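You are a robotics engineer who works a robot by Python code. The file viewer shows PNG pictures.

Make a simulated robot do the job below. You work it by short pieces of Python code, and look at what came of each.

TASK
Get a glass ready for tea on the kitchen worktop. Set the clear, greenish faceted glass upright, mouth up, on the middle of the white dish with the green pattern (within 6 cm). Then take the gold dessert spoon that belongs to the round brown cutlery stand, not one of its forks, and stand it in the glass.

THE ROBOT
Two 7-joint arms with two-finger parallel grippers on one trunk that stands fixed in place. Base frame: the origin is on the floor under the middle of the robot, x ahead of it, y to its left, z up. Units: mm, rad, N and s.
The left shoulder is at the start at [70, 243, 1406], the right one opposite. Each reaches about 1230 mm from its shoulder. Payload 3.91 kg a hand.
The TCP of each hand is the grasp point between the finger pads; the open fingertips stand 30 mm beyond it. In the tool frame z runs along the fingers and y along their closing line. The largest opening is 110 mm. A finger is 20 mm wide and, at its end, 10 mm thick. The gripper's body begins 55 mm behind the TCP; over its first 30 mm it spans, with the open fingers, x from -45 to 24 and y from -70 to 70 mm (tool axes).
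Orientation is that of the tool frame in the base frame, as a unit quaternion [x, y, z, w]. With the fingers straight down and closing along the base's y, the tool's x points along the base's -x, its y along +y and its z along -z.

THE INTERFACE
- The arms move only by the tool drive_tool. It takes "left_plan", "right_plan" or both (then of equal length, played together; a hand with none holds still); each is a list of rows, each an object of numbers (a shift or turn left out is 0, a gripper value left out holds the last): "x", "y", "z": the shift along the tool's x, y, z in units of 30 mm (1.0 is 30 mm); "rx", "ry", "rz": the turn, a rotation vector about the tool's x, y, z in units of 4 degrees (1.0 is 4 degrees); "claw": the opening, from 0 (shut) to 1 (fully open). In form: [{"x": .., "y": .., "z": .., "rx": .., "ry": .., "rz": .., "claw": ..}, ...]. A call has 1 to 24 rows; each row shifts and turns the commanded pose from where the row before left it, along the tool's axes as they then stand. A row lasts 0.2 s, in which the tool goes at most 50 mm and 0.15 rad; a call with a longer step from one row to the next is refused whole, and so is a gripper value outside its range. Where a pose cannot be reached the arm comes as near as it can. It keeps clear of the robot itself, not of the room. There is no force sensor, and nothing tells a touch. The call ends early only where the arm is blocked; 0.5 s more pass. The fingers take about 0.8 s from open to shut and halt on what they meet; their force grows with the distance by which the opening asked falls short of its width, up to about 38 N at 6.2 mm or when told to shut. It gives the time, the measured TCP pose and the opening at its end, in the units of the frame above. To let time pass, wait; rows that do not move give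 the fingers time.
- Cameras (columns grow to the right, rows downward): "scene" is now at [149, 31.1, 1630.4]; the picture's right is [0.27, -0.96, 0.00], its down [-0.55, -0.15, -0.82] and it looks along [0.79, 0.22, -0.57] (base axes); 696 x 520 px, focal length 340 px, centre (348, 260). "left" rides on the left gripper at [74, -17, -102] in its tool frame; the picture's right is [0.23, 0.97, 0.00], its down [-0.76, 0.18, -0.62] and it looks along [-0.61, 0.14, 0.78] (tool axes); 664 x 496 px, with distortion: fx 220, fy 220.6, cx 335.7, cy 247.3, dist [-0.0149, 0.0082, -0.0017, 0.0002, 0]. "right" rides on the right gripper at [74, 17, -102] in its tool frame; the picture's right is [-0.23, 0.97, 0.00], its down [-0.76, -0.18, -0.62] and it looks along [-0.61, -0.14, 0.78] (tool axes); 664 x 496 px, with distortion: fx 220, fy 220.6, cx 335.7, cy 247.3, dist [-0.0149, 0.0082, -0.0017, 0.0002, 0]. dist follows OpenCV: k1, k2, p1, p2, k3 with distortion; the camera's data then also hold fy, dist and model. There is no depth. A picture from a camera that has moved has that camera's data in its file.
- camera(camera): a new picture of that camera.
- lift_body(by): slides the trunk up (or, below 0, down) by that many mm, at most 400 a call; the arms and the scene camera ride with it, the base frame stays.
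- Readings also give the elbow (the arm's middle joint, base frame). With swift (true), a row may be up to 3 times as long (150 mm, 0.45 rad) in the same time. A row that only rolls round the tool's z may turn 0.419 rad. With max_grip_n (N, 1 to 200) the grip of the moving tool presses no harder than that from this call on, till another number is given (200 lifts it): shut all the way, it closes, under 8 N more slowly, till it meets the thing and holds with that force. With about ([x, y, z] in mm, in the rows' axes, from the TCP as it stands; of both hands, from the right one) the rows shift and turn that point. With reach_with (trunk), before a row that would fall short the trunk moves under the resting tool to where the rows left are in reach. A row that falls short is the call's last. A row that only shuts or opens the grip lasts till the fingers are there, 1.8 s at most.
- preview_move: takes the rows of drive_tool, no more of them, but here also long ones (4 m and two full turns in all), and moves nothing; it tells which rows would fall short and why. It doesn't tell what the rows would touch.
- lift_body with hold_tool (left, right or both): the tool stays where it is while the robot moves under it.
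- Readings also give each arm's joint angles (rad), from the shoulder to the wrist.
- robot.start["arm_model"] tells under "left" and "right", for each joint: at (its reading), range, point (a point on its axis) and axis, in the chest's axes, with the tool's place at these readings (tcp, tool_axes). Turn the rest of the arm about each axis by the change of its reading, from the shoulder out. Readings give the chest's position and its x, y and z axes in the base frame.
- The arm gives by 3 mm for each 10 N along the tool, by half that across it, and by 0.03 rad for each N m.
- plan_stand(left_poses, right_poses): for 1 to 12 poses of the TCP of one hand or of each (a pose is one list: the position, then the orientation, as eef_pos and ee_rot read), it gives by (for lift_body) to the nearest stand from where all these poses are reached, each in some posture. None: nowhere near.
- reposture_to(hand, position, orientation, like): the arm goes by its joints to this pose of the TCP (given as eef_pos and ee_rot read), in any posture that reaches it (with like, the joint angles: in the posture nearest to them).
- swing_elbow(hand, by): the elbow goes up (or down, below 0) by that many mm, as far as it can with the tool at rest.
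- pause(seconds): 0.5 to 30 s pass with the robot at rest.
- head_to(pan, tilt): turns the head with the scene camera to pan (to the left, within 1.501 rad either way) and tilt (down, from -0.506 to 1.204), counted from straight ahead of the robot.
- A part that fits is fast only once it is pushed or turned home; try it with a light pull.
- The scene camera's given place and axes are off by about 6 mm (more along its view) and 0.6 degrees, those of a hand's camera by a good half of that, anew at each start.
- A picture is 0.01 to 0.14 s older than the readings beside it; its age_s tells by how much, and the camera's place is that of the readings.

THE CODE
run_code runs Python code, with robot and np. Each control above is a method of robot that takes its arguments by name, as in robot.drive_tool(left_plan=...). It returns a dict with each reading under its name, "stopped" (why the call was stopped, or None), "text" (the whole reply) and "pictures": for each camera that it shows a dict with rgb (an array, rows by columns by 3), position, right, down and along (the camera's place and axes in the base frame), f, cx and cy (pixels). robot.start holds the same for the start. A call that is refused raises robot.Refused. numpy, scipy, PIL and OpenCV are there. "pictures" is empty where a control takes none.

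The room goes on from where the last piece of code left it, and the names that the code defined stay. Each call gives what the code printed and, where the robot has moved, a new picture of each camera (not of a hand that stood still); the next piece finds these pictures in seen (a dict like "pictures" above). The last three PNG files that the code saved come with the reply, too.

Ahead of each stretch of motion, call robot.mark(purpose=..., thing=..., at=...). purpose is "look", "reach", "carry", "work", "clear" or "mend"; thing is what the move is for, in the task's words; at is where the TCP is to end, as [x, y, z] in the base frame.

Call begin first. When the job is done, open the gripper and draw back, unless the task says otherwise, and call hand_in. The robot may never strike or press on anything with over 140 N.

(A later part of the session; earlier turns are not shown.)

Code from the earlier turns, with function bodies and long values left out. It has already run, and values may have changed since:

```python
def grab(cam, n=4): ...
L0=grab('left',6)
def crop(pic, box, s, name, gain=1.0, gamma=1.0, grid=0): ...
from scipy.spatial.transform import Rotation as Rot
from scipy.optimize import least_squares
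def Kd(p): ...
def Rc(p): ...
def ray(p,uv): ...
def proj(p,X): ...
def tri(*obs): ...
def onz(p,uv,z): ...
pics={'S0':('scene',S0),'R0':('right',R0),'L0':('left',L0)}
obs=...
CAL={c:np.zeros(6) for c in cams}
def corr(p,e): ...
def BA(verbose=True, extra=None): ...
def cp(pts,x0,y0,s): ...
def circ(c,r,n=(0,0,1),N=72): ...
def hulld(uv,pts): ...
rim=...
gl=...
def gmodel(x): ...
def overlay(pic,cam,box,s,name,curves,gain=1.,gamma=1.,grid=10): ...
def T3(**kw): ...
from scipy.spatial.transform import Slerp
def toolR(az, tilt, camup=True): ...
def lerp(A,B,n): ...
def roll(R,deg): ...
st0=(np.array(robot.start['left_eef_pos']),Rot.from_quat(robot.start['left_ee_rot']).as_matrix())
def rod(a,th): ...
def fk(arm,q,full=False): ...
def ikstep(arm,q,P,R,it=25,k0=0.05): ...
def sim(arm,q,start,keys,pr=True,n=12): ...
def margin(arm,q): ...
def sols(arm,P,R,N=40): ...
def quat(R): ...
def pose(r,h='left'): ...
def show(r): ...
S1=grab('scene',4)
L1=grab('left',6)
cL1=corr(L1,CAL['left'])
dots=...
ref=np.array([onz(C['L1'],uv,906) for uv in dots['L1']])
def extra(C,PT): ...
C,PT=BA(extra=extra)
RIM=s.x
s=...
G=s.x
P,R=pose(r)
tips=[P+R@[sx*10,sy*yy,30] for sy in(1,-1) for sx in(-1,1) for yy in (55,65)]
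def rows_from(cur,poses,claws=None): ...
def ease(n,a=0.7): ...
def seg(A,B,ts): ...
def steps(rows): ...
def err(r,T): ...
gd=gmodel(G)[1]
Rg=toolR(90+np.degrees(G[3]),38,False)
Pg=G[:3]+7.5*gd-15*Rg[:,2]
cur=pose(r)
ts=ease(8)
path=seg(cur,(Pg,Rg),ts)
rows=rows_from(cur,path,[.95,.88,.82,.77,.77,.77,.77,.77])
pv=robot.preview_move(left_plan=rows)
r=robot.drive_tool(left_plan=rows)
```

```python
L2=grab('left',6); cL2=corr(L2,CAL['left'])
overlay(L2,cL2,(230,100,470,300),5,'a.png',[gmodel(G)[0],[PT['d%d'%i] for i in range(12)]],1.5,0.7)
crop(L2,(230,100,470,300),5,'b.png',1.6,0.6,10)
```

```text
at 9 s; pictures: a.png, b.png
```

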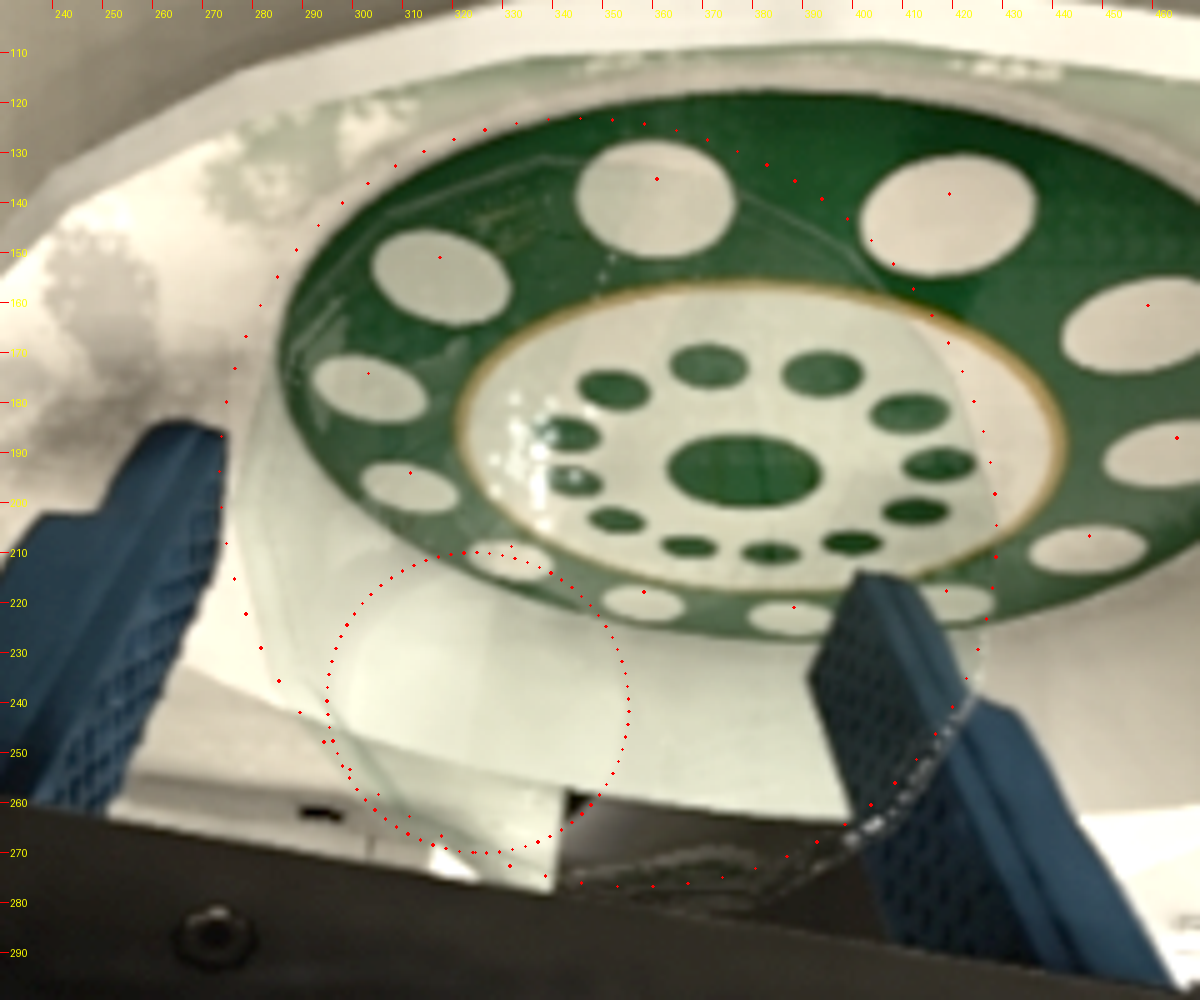

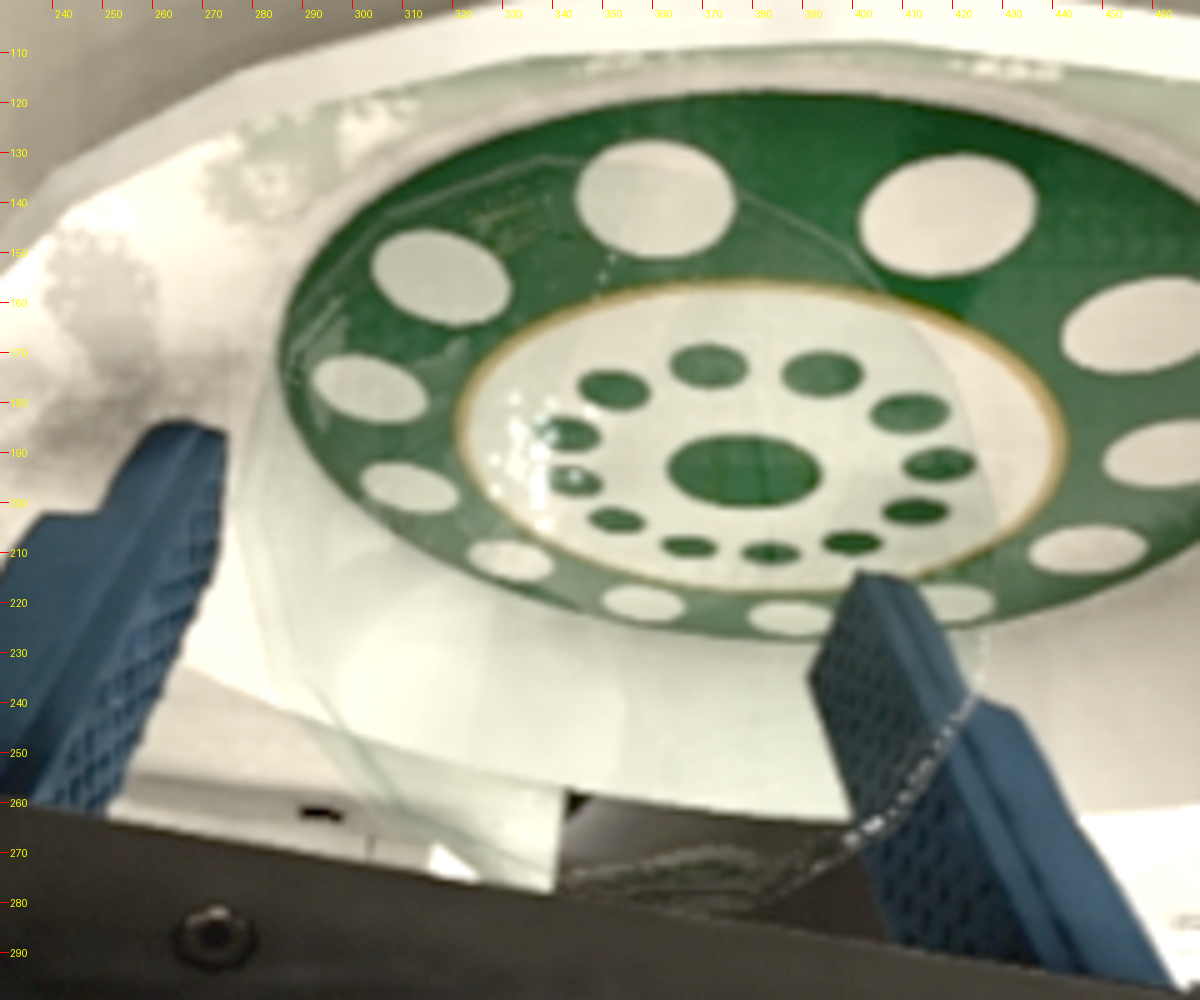

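```python
pics['L2']=('left',L2)
for uv in cp([(655,198),(948,214),(441,277),(370,388),(409,487),(511,560),(644,603),(793,618),(1088,548)],230,100,5):
    X=onz(cL2,uv,907); i=np.argmin([np.linalg.norm(PT['d%d'%i]-X) for i in range(12)]); obs['d%d'%i]['L2']=tuple(uv)
obs['dish']['L2']=tuple(cp([(744,470)],230,100,5)[0])
C,PT=BA(False,extra); print(PT['dish'],PT['sp_h'],CAL['left'][:3],np.degrees(CAL['left'][3:]))
gl['L2']=cp([(228,450),(245,580),(545,155),(390,210),(730,190),(860,260),(965,400),(1000,540),(975,690),(870,825),(760,900)],230,100,5)
s=least_squares(lambda x:np.concatenate([hulld(proj(C[k],gmodel(x)[0]),v)*(2 if k=='L1' else 1) for k,v in gl.items()]),G,loss='soft_l1',f_scale=.7); print('glass',s.x,np.degrees(s.x[3:5])); G=s.x
gd=gmodel(G)[1]
P,R=pose(r); print('glass centre in tool',R.T@(G[:3]+7.5*gd-P),'axis',R.T@gd)
dy=float(np.clip((R.T@(G[:3]+7.5*gd-P))[1],-4,4))
r=robot.drive_tool(left_plan=[{'y':dy/30,'claw':0.68},{'claw':0.0}],max_grip_n=25); show(r)
P,R=pose(r); print('glass centre in tool',R.T@(G[:3]+7.5*gd-P),'axis',R.T@gd)
```

```text
[802.49 420.65 909.06] [ 753.14    0.61 1015.41] [-0.24  2.65 -3.07] [ 0.1  -0.04 -0.34]
glass [827.55 413.89 940.64  -0.34   0.09 106.35  27.36  34.04] [-19.67   5.06]
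glass centre in tool [-1.56  3.15 11.33] axis [ 0.73  0.01 -0.68]
{'stopped': None, 'clock': 10.0, 'left_eef_pos': [821.4, 399.9, 949.4], 'left_ee_rot': [-0.548, 0.771, 0.185, 0.267], 'left_width': 67.4, 'left_joint angles': [1.342, 0.826, -1.813, 1.644, 0.805, -1.553, 2.238], 'left_elbow': [451.8, 616.8, 1309.1], "left joints allow a turn about the tool's z of": [5.411, -0.873], 'trunk travel left (down, up)': [-851.0, 89.0], 'chest position': [13.4, 3.4, 1404.9], 'chest axes': [[1.0, -0.0001, -0.0092], [0.0, 1.0, -0.0024], [0.0092, 0.0024, 1.0]], 'head pan, tilt': [0.269, 0.597]}
glass centre in tool [-1.15 -1.07 11.17] axis [ 0.73  0.01 -0.68]
at 10 s; pictures: scene, left
```

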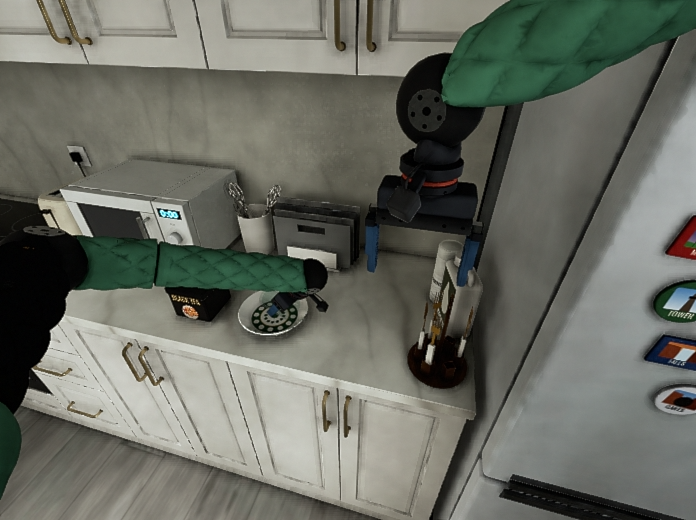

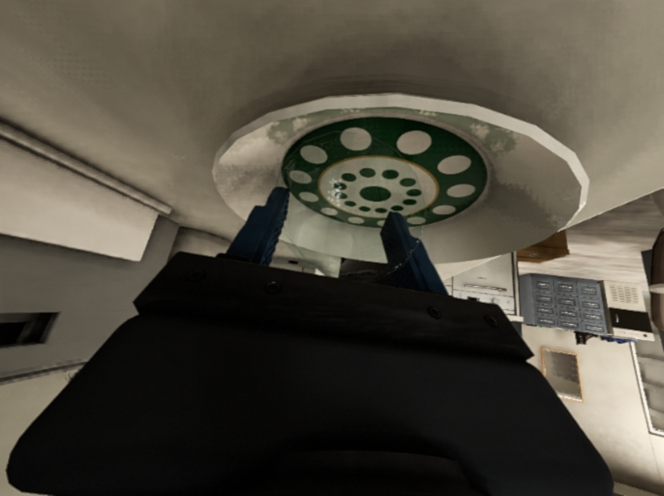

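```python
rr=robot.camera(camera='left'); print(rr['text'])
L3=grab('left',6); cL3=corr(L3,CAL['left'])
overlay(L3,cL3,(230,100,470,300),5,'a.png',[gmodel(G)[0],[PT['d%d'%i] for i in range(12)]],1.5,0.7)
crop(L3,(230,100,470,300),5,'b.png',1.6,0.6,10)
```

```text
taken
at 10 s; pictures: a.png, b.png
```

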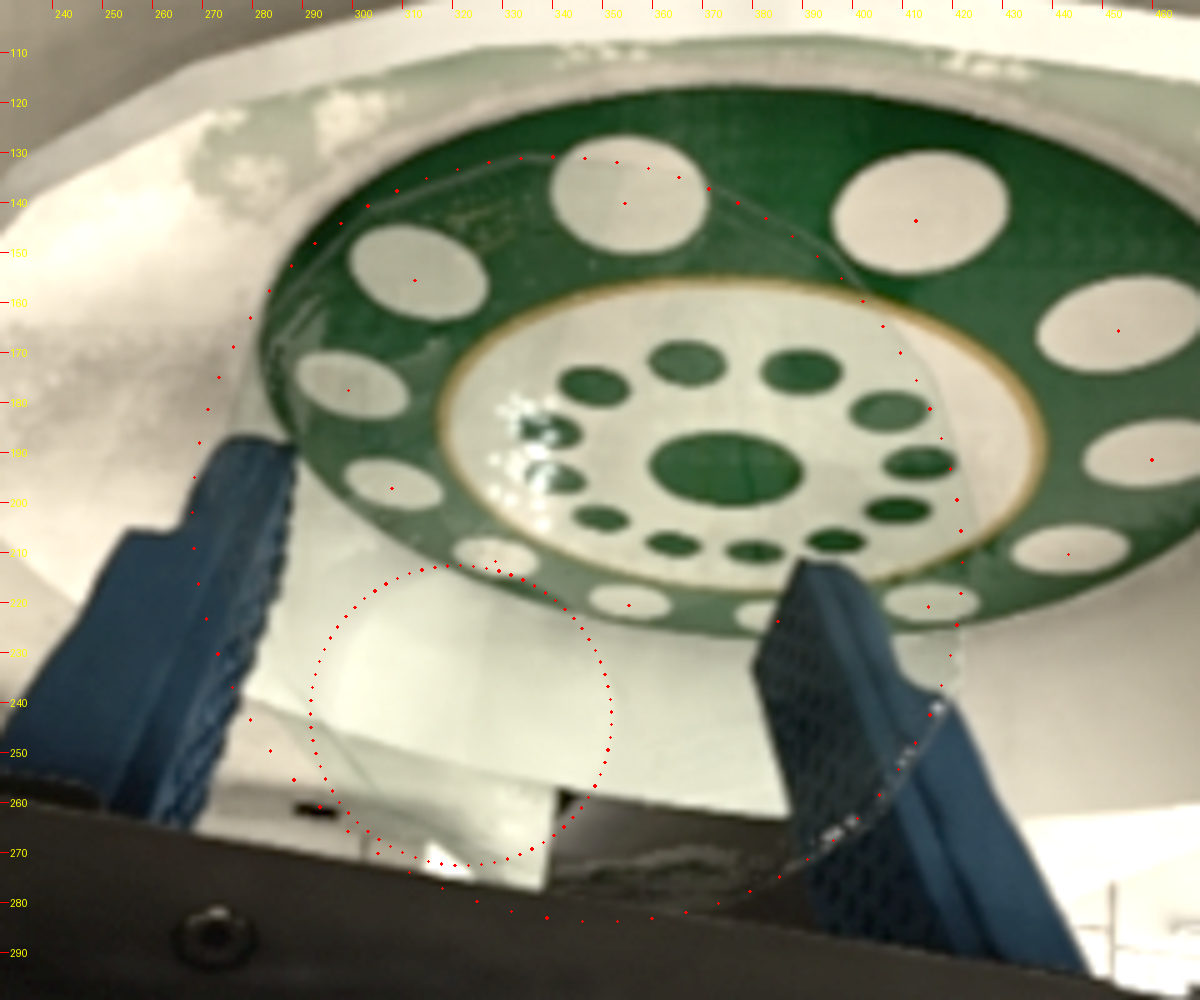

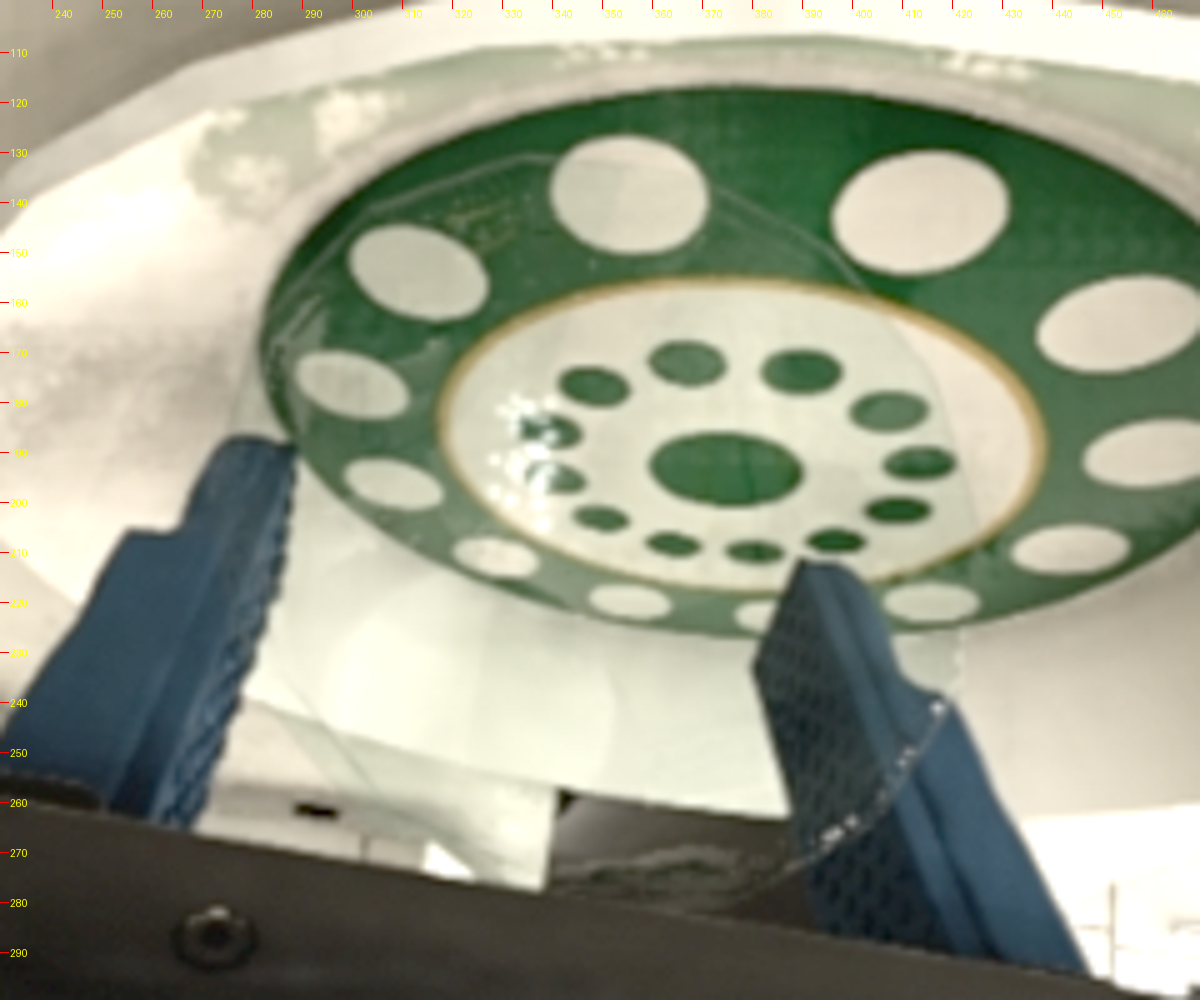

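```python
P,R=pose(r); cur=(P,R)
g_t=R.T@(G[:3]+7.5*gd-P); g_t[1]=0; d_t=R.T@gd; d_t[1]=0; d_t/=np.linalg.norm(d_t)
HB=G[5]/2+7.5; DC=PT['dish'].copy()
tilt=np.degrees(np.arctan2(d_t[0],-d_t[2])); Rr=toolR(-70,tilt,True); print(tilt,Rr@d_t,HB)
gA=P+R@g_t; gB=DC+[0,0,HB+16]
def bez(pts,t):
    pts=[np.array(p,float) for p in pts]
    while len(pts)>1: pts=[a*(1-t)+b*t for a,b in zip(pts[:-1],pts[1:])]
    return pts[0]
sl=Slerp([0,1],Rot.from_matrix([R,Rr])); N=20; path=[]
def sm(u,a=.6): u=np.clip(u,0,1); return (1-a)*u+a*(3*u*u-2*u**3)
for t in np.linspace(0,1,N+1)[1:]:
    g=bez([gA,gA+[0,0,75],gB+[0,0,35],gB],sm(t,.3)); Rt=sl(sm((t-.08)/.87)).as_matrix(); path.append((g-Rt@g_t,Rt))
    pts=np.r_[circ(g-Rt@d_t*HB,28,Rt@d_t),circ(g+Rt@d_t*(G[5]-HB),35,Rt@d_t)]
    rad=np.linalg.norm(pts[:,:2]-DC[:2],axis=1); floor=909+np.clip((rad-62)/38,0,1)*27
    print('%.2f'%t,g.round(0),'clear %.0f'%(pts[:,2]-floor).min(),end=' | ')
rows=rows_from(cur,path); print(steps(rows))
pv=robot.preview_move(left_plan=rows); print(pv['text'])
if 'every row is in reach' in pv['text']:
    robot.mark(purpose='carry',thing='the clear, greenish faceted glass',at=(path[-1][0]-[0,0,16]).round(0).tolist())
    r=robot.drive_tool(left_plan=rows); show(r); err(r,path[-1])
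```

```text
47.03264488126043 [-0.  0.  1.] 60.6754524337839
0.05 [824. 407. 949.] clear 7 | 0.10 [824. 407. 958.] clear 15 | 0.15 [823. 408. 966.] clear 20 | 0.20 [822. 408. 974.] clear 25 | 0.25 [821. 409. 981.] clear 28 | 0.30 [820. 410. 988.] clear 31 | 0.35 [819. 411. 994.] clear 32 | 0.40 [817. 412. 998.] clear 33 | 0.45 [ 815.  413. 1002.] clear 33 | 0.50 [ 813.  414. 1005.] clear 33 | 0.55 [ 811.  415. 1006.] clear 32 | 0.60 [ 810.  416. 1007.] clear 32 | 0.65 [ 808.  417. 1006.] clear 31 | 0.70 [ 806.  418. 1005.] clear 29 | 0.75 [ 805.  419. 1003.] clear 28 | 0.80 [ 804.  420. 1000.] clear 26 | 0.85 [803. 420. 997.] clear 25 | 0.90 [803. 420. 993.] clear 22 | 0.95 [803. 421. 989.] clear 20 | 1.00 [802. 421. 986.] clear 16 | (np.float64(8.60324525978424), np.float64(0.11966618544429888))
every row is in reach
{'stopped': None, 'clock': 14.4, 'left_eef_pos': [799.7, 426.5, 994.8], 'left_ee_rot': [0.749, -0.529, 0.327, 0.227], 'left_width': 67.4, 'left_joint angles': [0.979, 1.138, -1.29, 1.567, 2.1, -0.833, 1.939], 'left_elbow': [290.9, 719.1, 1273.0], "left joints allow a turn about the tool's z of": [5.061, -1.396], 'trunk travel left (down, up)': [-851.0, 89.0], 'chest position': [11.8, 5.4, 1405.2], 'chest axes': [[1.0, 0.0, -0.0084], [0.0, 1.0, -0.0038], [0.0084, 0.0038, 1.0]], 'head pan, tilt': [0.269, 0.597]}
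pos err [-0.26 -1.1   0.61] rot err deg [ 0.21 -0.28 -0.32]
at 14 s; pictures: scene, left
```

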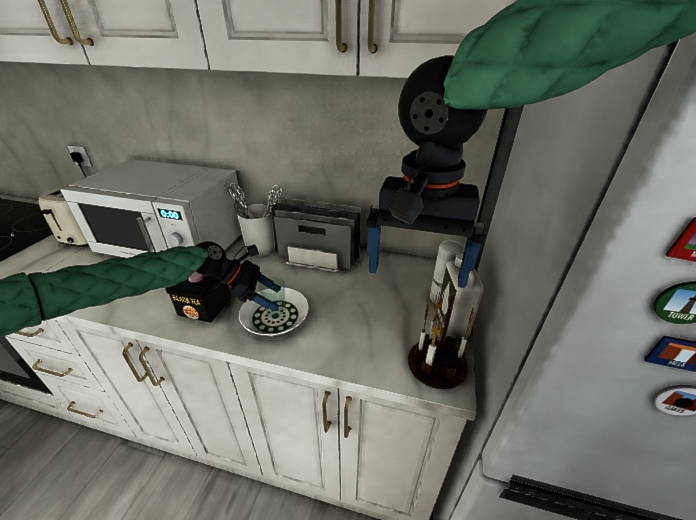

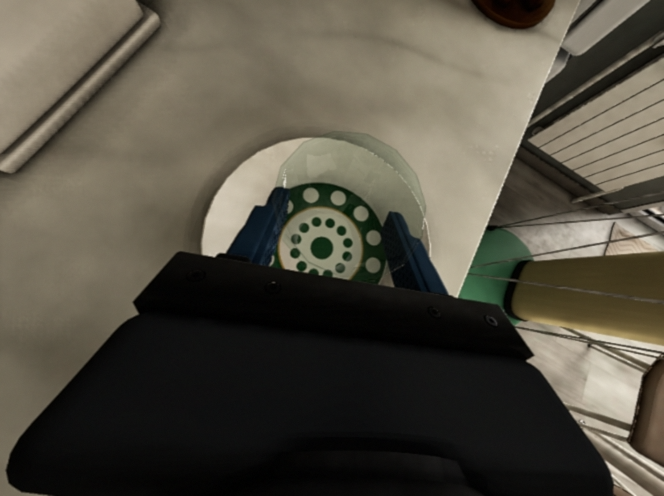

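```python
L4=grab('left',6); cL4=corr(L4,CAL['left']); S4=grab('scene',6); cS4=corr(S4,CAL['scene']); R4=grab('right',6); cR4=corr(R4,CAL['right'])
P,R=pose(r); g=P+R@g_t; d=R@d_t
gm=np.r_[circ(g-d*HB,G[6],d),circ(g+d*(G[5]-HB),G[7],d)]; DD=[PT['d%d'%i] for i in range(12)]
overlay(L4,cL4,(230,100,470,300),5,'a.png',[gm,DD],1.5,0.7)
overlay(S4,cS4,(232,255,318,345),11,'b.png',[gm[::2],DD],1.3,1.0)
overlay(R4,cR4,(455,140,580,245),9,'c.png',[gm[::2],DD],1.2,1.0)
```

```text
at 14 s; pictures: a.png, b.png, c.png
```

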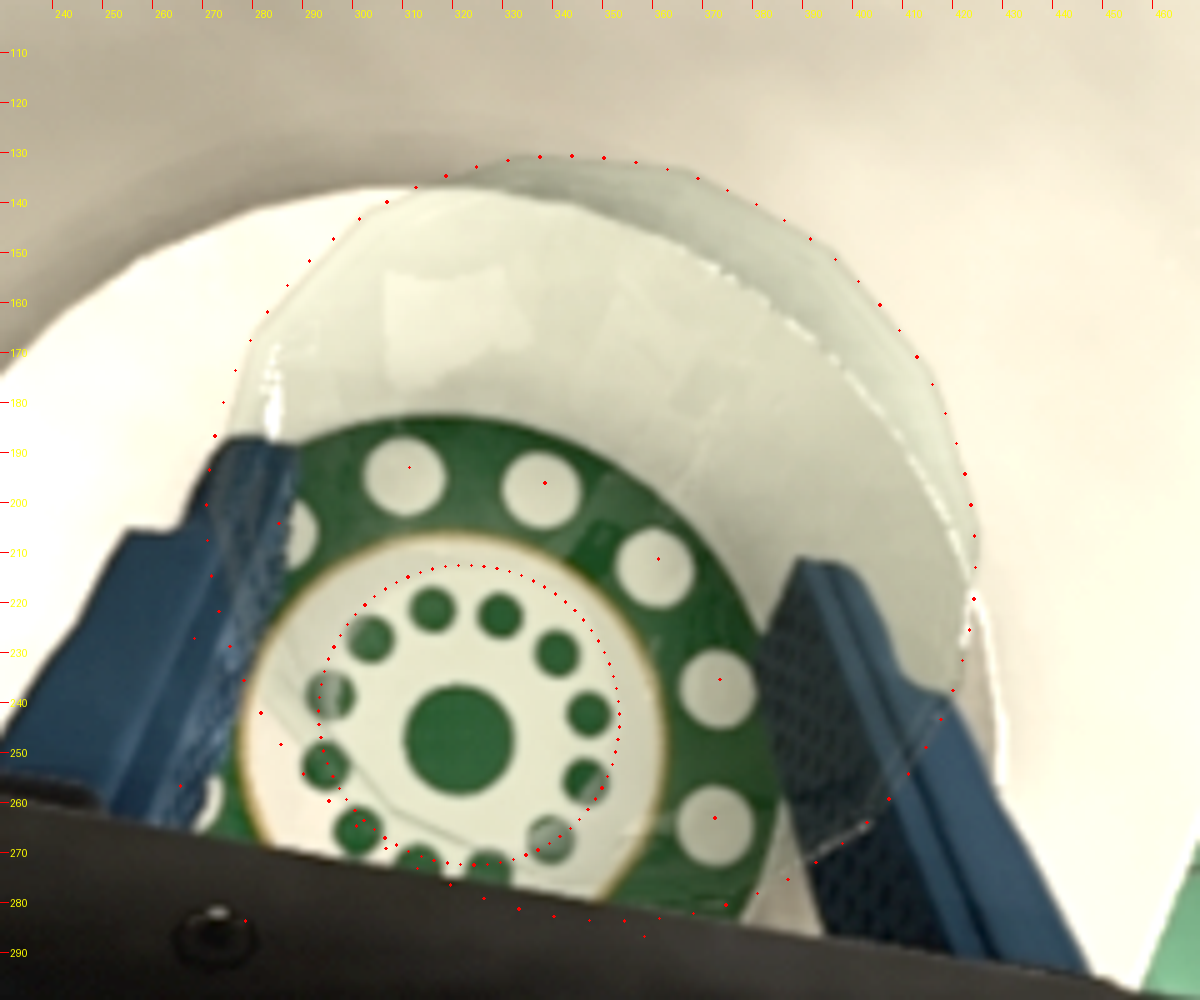

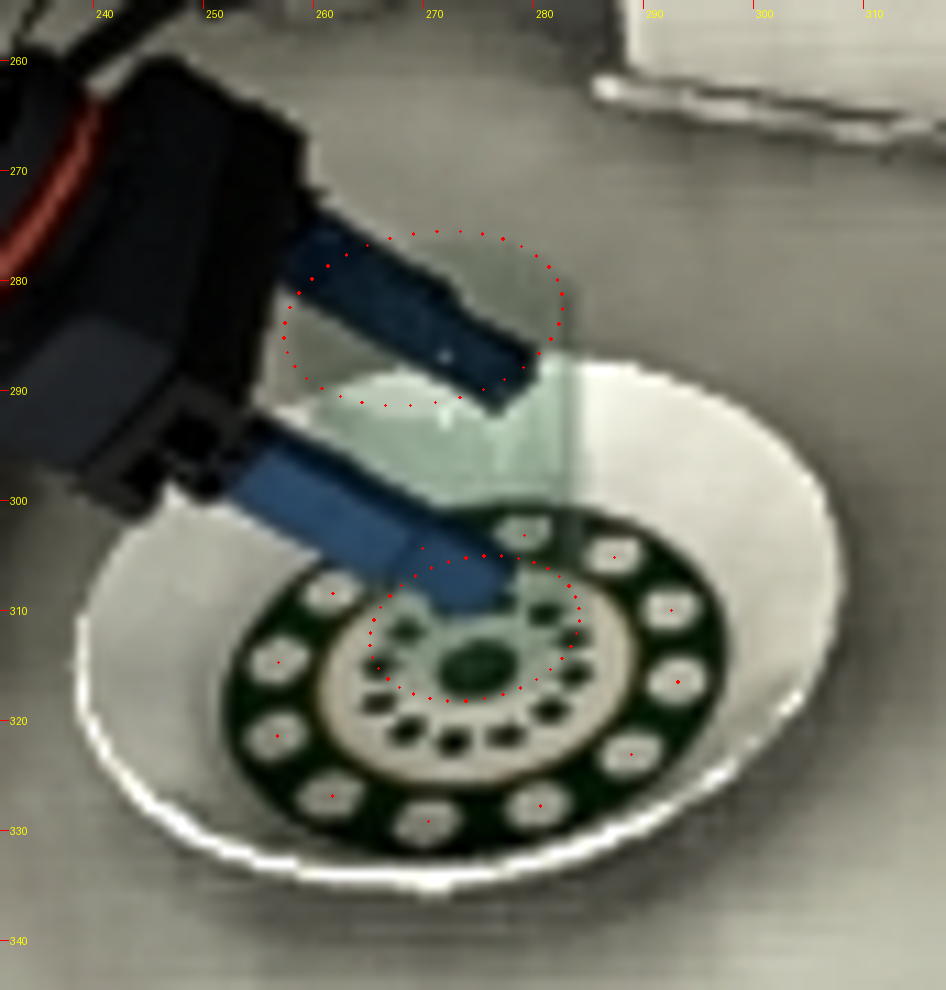

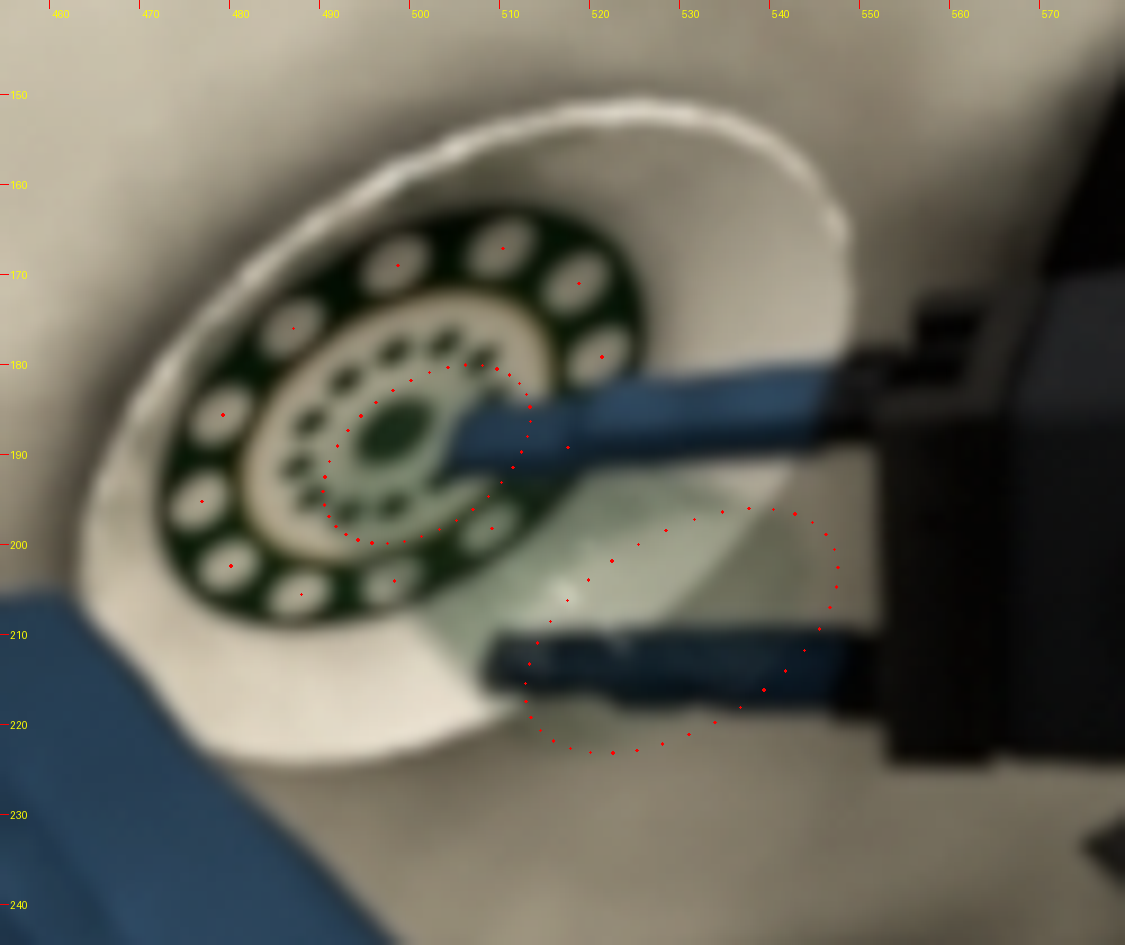

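```python
pics['L4']=('left',L4)
for uv in cp([(404,476),(541,490),(655,568),(718,689),(716,825)],230,100,5):
    X=onz(cL4,uv,909); i=np.argmin([np.linalg.norm(PT['d%d'%i]-X) for i in range(12)]); obs['d%d'%i]['L4']=tuple(uv)
obs['dish']['L4']=tuple(cp([(459,739)],230,100,5)[0])
C,PT=BA(False,extra); print(PT['dish'],PT['sp_h'],CAL['left'][:3],np.degrees(CAL['left'][3:]))
C['S4']=corr(S4,CAL['scene']); C['R4']=corr(R4,CAL['right'])
crop(S4,(245,268,300,330),16,'a.png',1.5,1.0,10)
crop(R4,(480,170,555,232),14,'b.png',1.4,1.0,10)
```

```text
[802.13 421.61 908.25] [ 753.28    1.4  1014.19] [ 0.02  2.28 -2.29] [ 0.12  0.01 -0.33]
at 14 s; pictures: a.png, b.png
```

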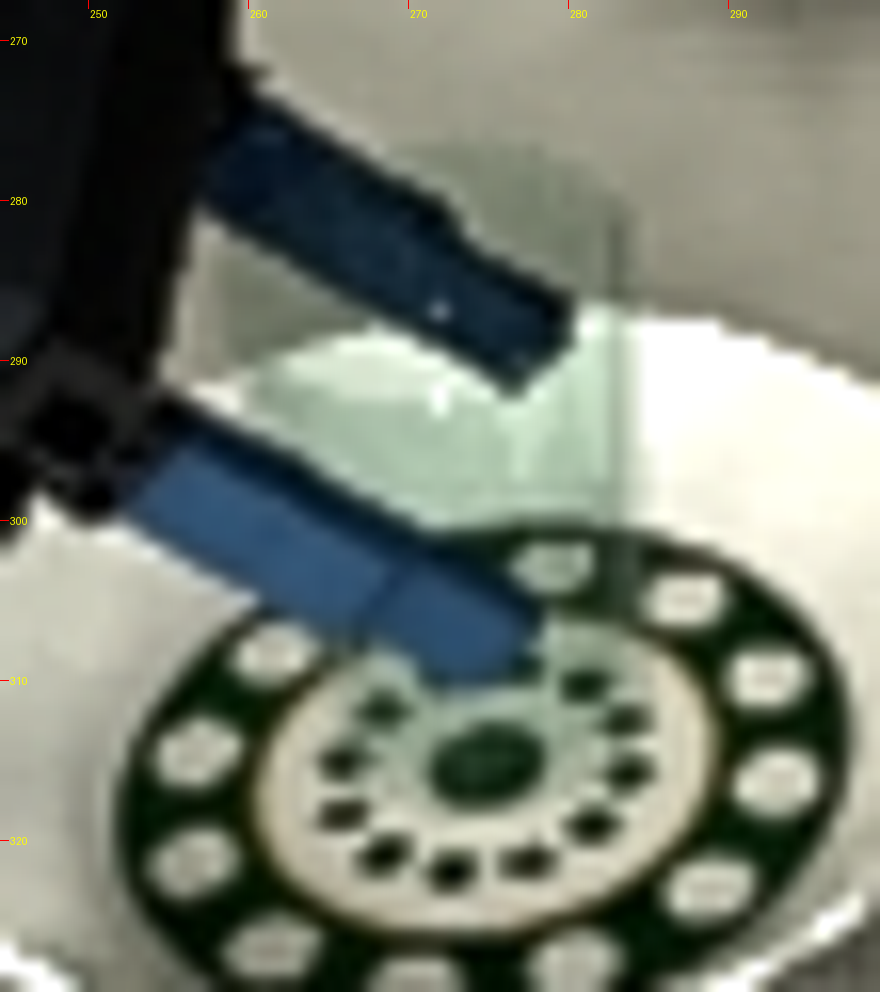

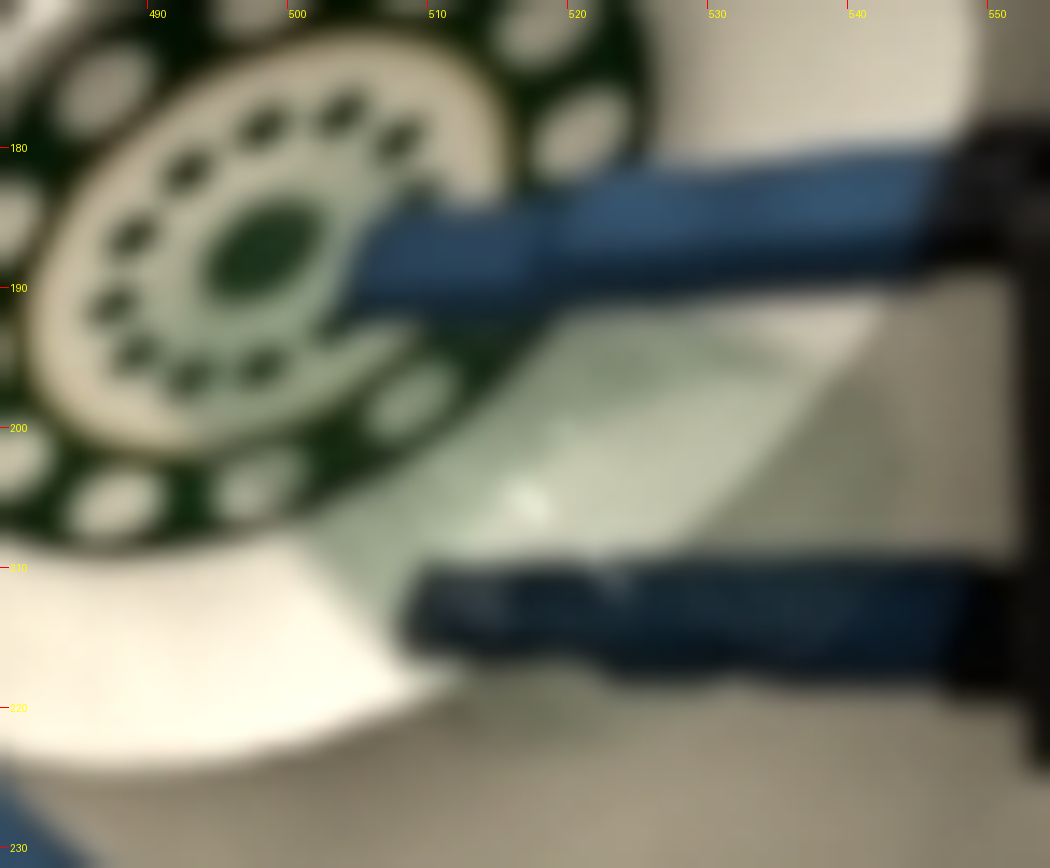

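```python
gl2={'S4':cp([(470,143),(570,160),(630,215),(638,350),(640,500),(643,610),(220,290),(228,360),(255,430),(400,790),(470,823),(560,800)],245,268,16),
'R4':cp([(905,440),(880,385),(700,715),(560,750),(460,725),(295,545),(350,620),(185,415),(150,320),(220,200),(370,140)],480,170,14),
'L4':cp([(250,340),(365,218),(525,156),(690,170),(835,255),(935,375),(980,540),(965,680),(870,825)],230,100,5)}
def gm2(x):
    d=np.array([x[3],x[4],1.]); d/=np.linalg.norm(d); return np.r_[circ(x[:3],x[6],d),circ(x[:3]+d*x[5],x[7],d)]
s=least_squares(lambda x:np.r_[np.concatenate([hulld(proj(C[k],gm2(x)),v) for k,v in gl2.items()]),(x[5]-105)/3],[802,421,922,0,0,105,27,35],loss='soft_l1',f_scale=.7); print(s.x,np.degrees(s.x[3:5]),s.fun.round(1)); GH=s.x
print('model base',g-d*HB, 'gap',GH[2]-PT['dish'][2])
```

```text
[801.36 418.75 923.07   0.    -0.02 104.52  26.36  35.71] [ 0.15 -1.35] [-0.   0.2 -0.2 -0.3 -0.1  0.2 -0.1  0.3 -0.1 -0.9  0.2 -0.  -1.2 -0.4  0.  -0.  -0.3 -0.   0.5 -0.  -0.5  0.2  0.5  0.4 -0.6  0.1  0.5 -0.3  0.1 -0.4  0.2
  0.2 -0.2]
model base [802.53 419.8  925.66] gap 14.814734608843992
at 14 s; pictures: none, as the robot has not moved
```

```python
P,R=pose(r); cur=(P,R)
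dR=Rot.from_rotvec([np.radians(-0.9),0,0]).as_matrix(); print(dR@np.array([GH[3],GH[4],1]))
base=GH[:3]; tgt=PT['dish']+[0,0,-0.7]
T=(tgt+dR@(P-base),dR@R)
rows=rows_from(cur,seg(cur,T,[.35,.65,.87,1.0]))
r=robot.drive_tool(left_plan=rows); show(r); err(r,T); Tset=T
L5=grab('left',4); cL5=corr(L5,CAL['left'])
crop(L5,(230,100,470,300),5,'a.png',1.5,0.7,10)
```

```text
[ 0.   -0.01  1.  ]
{'stopped': None, 'clock': 15.5, 'left_eef_pos': [800.4, 430.7, 979.8], 'left_ee_rot': [0.748, -0.526, 0.329, 0.237], 'left_width': 67.4, 'left_joint angles': [0.97, 1.129, -1.302, 1.538, 2.149, -0.831, 1.89], 'left_elbow': [293.0, 715.4, 1263.5], "left joints allow a turn about the tool's z of": [4.887, -1.222], 'trunk travel left (down, up)': [-851.0, 89.0], 'chest position': [13.2, 5.2, 1404.9], 'chest axes': [[1.0, 0.0, -0.0084], [0.0, 1.0, -0.0037], [0.0084, 0.0037, 1.0]], 'head pan, tilt': [0.269, 0.597]}
pos err [-0.07  0.22  0.65] rot err deg [-0.22  0.47 -0.13]
at 16 s; pictures: scene, left, a.png
```

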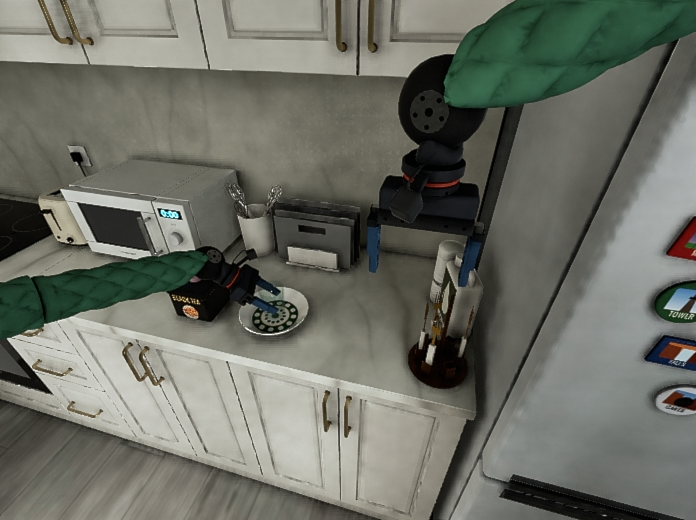

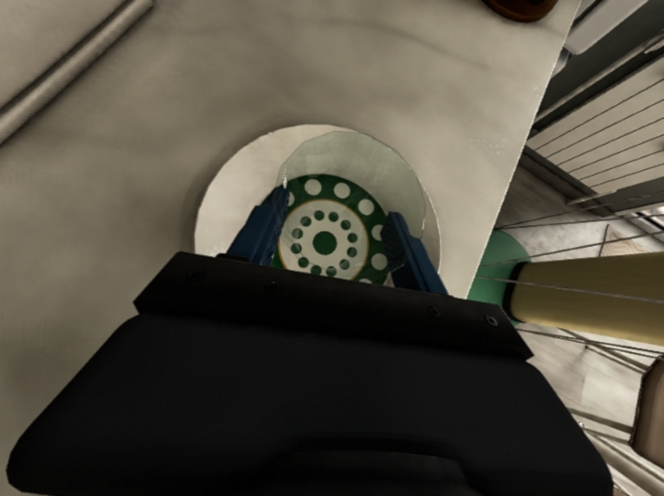

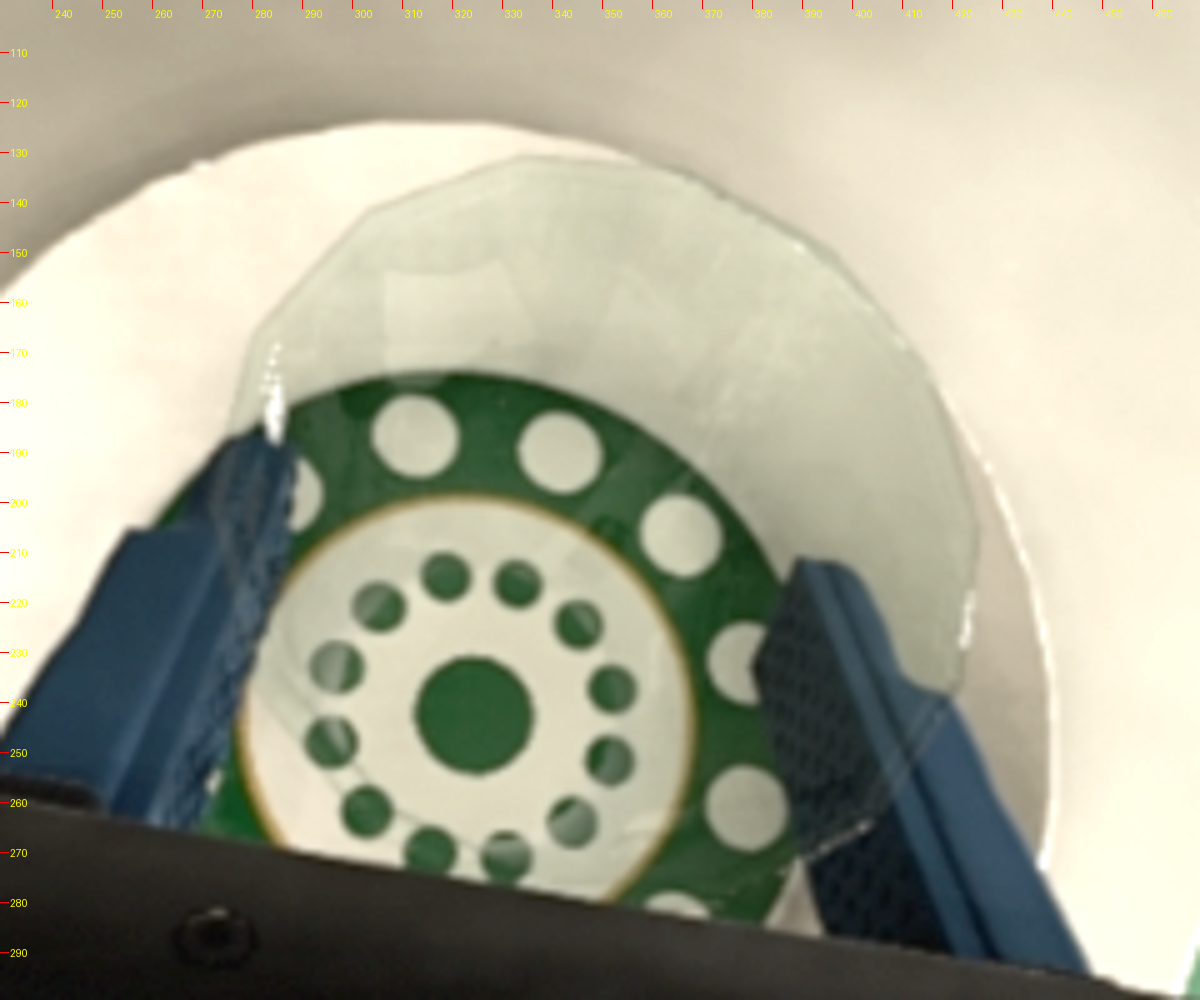

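```python
def handpts(w):
    p=[]
    for sy in(1,-1):
        for z in np.linspace(-55,30,8):
            for x in(-10,10):
                for y in (w/2,w/2+(10 if z>8 else 17)): p.append([x,sy*y,z])
    for z in (-55,-70,-85,-110,-130):
        for x in np.linspace(-45,24 if z>-86 else 35,5):
            for y in np.linspace(-70,70,9): p.append([x,y,z])
    c=np.array([74,-17,-102.])+np.array([.61,-.14,-.78])*10
    for v in Rot.random(60,random_state=1).apply([0,0,1.]): p.append(c+v*26); p.append(np.array([0,0,-190])+v*52)
    return np.array(p)
def dcyl(p,c,rad,z0,z1):
    a=np.linalg.norm(p[:,:2]-c,axis=1)-rad; b=np.maximum(z0-p[:,2],p[:,2]-z1)
    return (np.hypot(np.maximum(a,0),np.maximum(b,0))+np.minimum(np.maximum(a,b),0)).min()
def dbox(p,lo,hi):
    d=np.maximum(np.array(lo)-p,p-np.array(hi)); return (np.linalg.norm(np.maximum(d,0),axis=1)+np.minimum(d.max(1),0)).min()
def check(q,path,widths,label=True):
    for i,((P,R),w) in enumerate(zip(path,widths)):
        q,e=ikstep('left',q,P,R); pts=fk('left',q,True)[2]; p=handpts(w)@R.T+P
        fa=np.array([pts[5]*(1-t)+pts[3]*t for t in np.linspace(0,.8,17)])
        f=lambda fn,*a: min(fn(p,*a),fn(fa,*a)-50)
        print(i,P.round(0),'glass %.0f dish %.0f tin %.0f top %.0f pole %.0f forks %.0f'%(f(dcyl,[802,421],36,908,1013),f(dcyl,[802,421],101,900,936),f(dbox,[725,582,900],[856,715,1030]),f(dbox,[650,-150,800],[1250,2000,901]),f(dcyl,[761,-48],10,900,1136),min(f(dcyl,[715,-24],12,900,1110),f(dcyl,[797,-24],12,900,1110))),q.round(2),'%.3f'%e)
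    return q
P,R=pose(r); cur=(P,R)
Ppre=np.array([753,100,1008.]); Rpre=toolR(-90,75,True)
A=P+[0,0,-1.2]
N=17; sl=Slerp([0,1],Rot.from_matrix([R,Rpre])); path=[]; cl=[]
for t in np.linspace(0,1,N+1)[1:]:
    u=sm(t,.45); path.append((bez([A,A+[-8,25,150],[765,330,1130],[753,170,1060],Ppre],u),sl(sm((t-.15)/.85)).as_matrix())); cl.append(0.92+(0.36-0.92)*sm((t-.4)/.5))
check(np.array(r['left_joint angles']),path,np.array(cl)*110)
rows=rows_from(cur,[(A,R),(A,R),(A,R)]+path,[None,0.72,0.92]+cl); print(steps(rows),len(rows))
print(robot.preview_move(left_plan=rows)['text'])
```

```text
0 [ 799.  433. 1000.] glass 13 dish 35 tin 22 top 70 pole 424 forks 399 [ 0.97  1.12 -1.27  1.52  2.14 -0.87  1.9 ] 0.000
1 [ 797.  433. 1022.] glass 14 dish 58 tin 38 top 93 pole 424 forks 399 [ 0.97  1.14 -1.24  1.55  2.13 -0.89  1.94] 0.000
2 [ 794.  429. 1044.] glass 10 dish 80 tin 55 top 115 pole 420 forks 395 [ 0.97  1.15 -1.22  1.58  2.12 -0.9   1.97] 0.000
3 [ 791.  420. 1063.] glass 23 dish 99 tin 74 top 134 pole 411 forks 386 [ 0.97  1.16 -1.19  1.6   2.12 -0.92  1.98] 0.000
4 [ 787.  405. 1079.] glass 39 dish 115 tin 94 top 150 pole 397 forks 371 [ 0.96  1.16 -1.16  1.63  2.13 -0.93  1.99] 0.000
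5 [ 782.  385. 1090.] glass 52 dish 127 tin 112 top 162 pole 378 forks 351 [ 0.94  1.15 -1.13  1.66  2.14 -0.93  1.99] 0.000
6 [ 777.  359. 1096.] glass 67 dish 133 tin 128 top 168 pole 354 forks 327 [ 0.92  1.13 -1.1   1.68  2.16 -0.92  2.  ] 0.000
7 [ 773.  329. 1096.] glass 74 dish 134 tin 142 top 169 pole 327 forks 299 [ 0.9   1.1  -1.07  1.7   2.16 -0.91  1.99] 0.000
8 [ 768.  297. 1093.] glass 68 dish 136 tin 144 top 166 pole 297 forks 268 [ 0.86  1.07 -1.05  1.72  2.17 -0.9   1.98] 0.000
9 [ 764.  263. 1085.] glass 71 dish 133 tin 145 top 160 pole 265 forks 236 [ 0.83  1.02 -1.02  1.73  2.17 -0.89  1.97] 0.000
10 [ 761.  230. 1074.] glass 73 dish 121 tin 147 top 150 pole 234 forks 205 [ 0.79  0.97 -1.    1.73  2.16 -0.88  1.95] 0.000
11 [ 758.  199. 1062.] glass 72 dish 115 tin 150 top 139 pole 204 forks 175 [ 0.76  0.92 -0.97  1.72  2.16 -0.88  1.93] 0.000
12 [ 756.  170. 1049.] glass 70 dish 113 tin 155 top 125 pole 177 forks 148 [ 0.72  0.86 -0.95  1.71  2.15 -0.88  1.9 ] 0.000
13 [ 754.  146. 1037.] glass 63 dish 106 tin 161 top 111 pole 154 forks 125 [ 0.69  0.81 -0.92  1.69  2.14 -0.89  1.87] 0.000
14 [ 753.  126. 1026.] glass 62 dish 96 tin 168 top 97 pole 134 forks 106 [ 0.66  0.76 -0.89  1.67  2.13 -0.91  1.84] 0.000
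15 [ 753.  111. 1016.] glass 62 dish 86 tin 176 top 86 pole 118 forks 91 [ 0.63  0.72 -0.86  1.65  2.12 -0.93  1.82] 0.000
16 [ 753.  100. 1008.] glass 65 dish 78 tin 183 top 78 pole 107 forks 81 [ 0.61  0.69 -0.84  1.63  2.11 -0.95  1.8 ] 0.000
(np.float64(35.0319095968233), np.float64(0.05219154806501385)) 20
every row is in reach
at 16 s; pictures: scene
```

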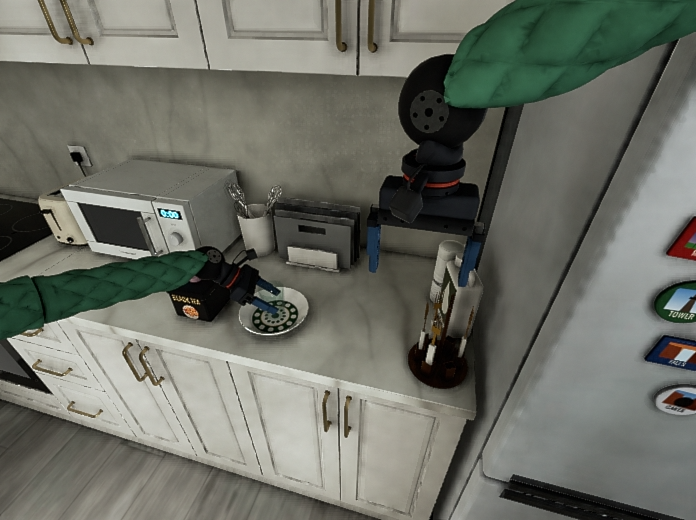

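```python
robot.mark(purpose='clear',thing='the clear, greenish faceted glass',at=A.round(0).tolist())
r=robot.drive_tool(left_plan=[rows[0],{'claw':0.68},{'claw':0.92}]); show(r); err(r,(A,R))
L6=grab('left',4); crop(L6,(230,100,470,300),5,'a.png',1.5,0.7,10)
```

```text
{'stopped': None, 'clock': 16.6, 'left_eef_pos': [800.9, 431.2, 977.1], 'left_ee_rot': [0.746, -0.526, 0.333, 0.235], 'left_width': 101.3, 'left_joint angles': [0.965, 1.129, -1.299, 1.536, 2.15, -0.826, 1.881], 'left_elbow': [290.2, 715.6, 1263.8], "left joints allow a turn about the tool's z of": [4.887, -1.222], 'trunk travel left (down, up)': [-851.0, 89.0], 'chest position': [12.9, 5.4, 1404.9], 'chest axes': [[1.0, 0.0, -0.0082], [0.0, 1.0, -0.0037], [0.0082, 0.0037, 1.0]], 'head pan, tilt': [0.269, 0.597]}
pos err [ 0.5  0.5 -1.5] rot err deg [-0.12 -0.54  0.06]
at 17 s; pictures: scene, left, a.png
```

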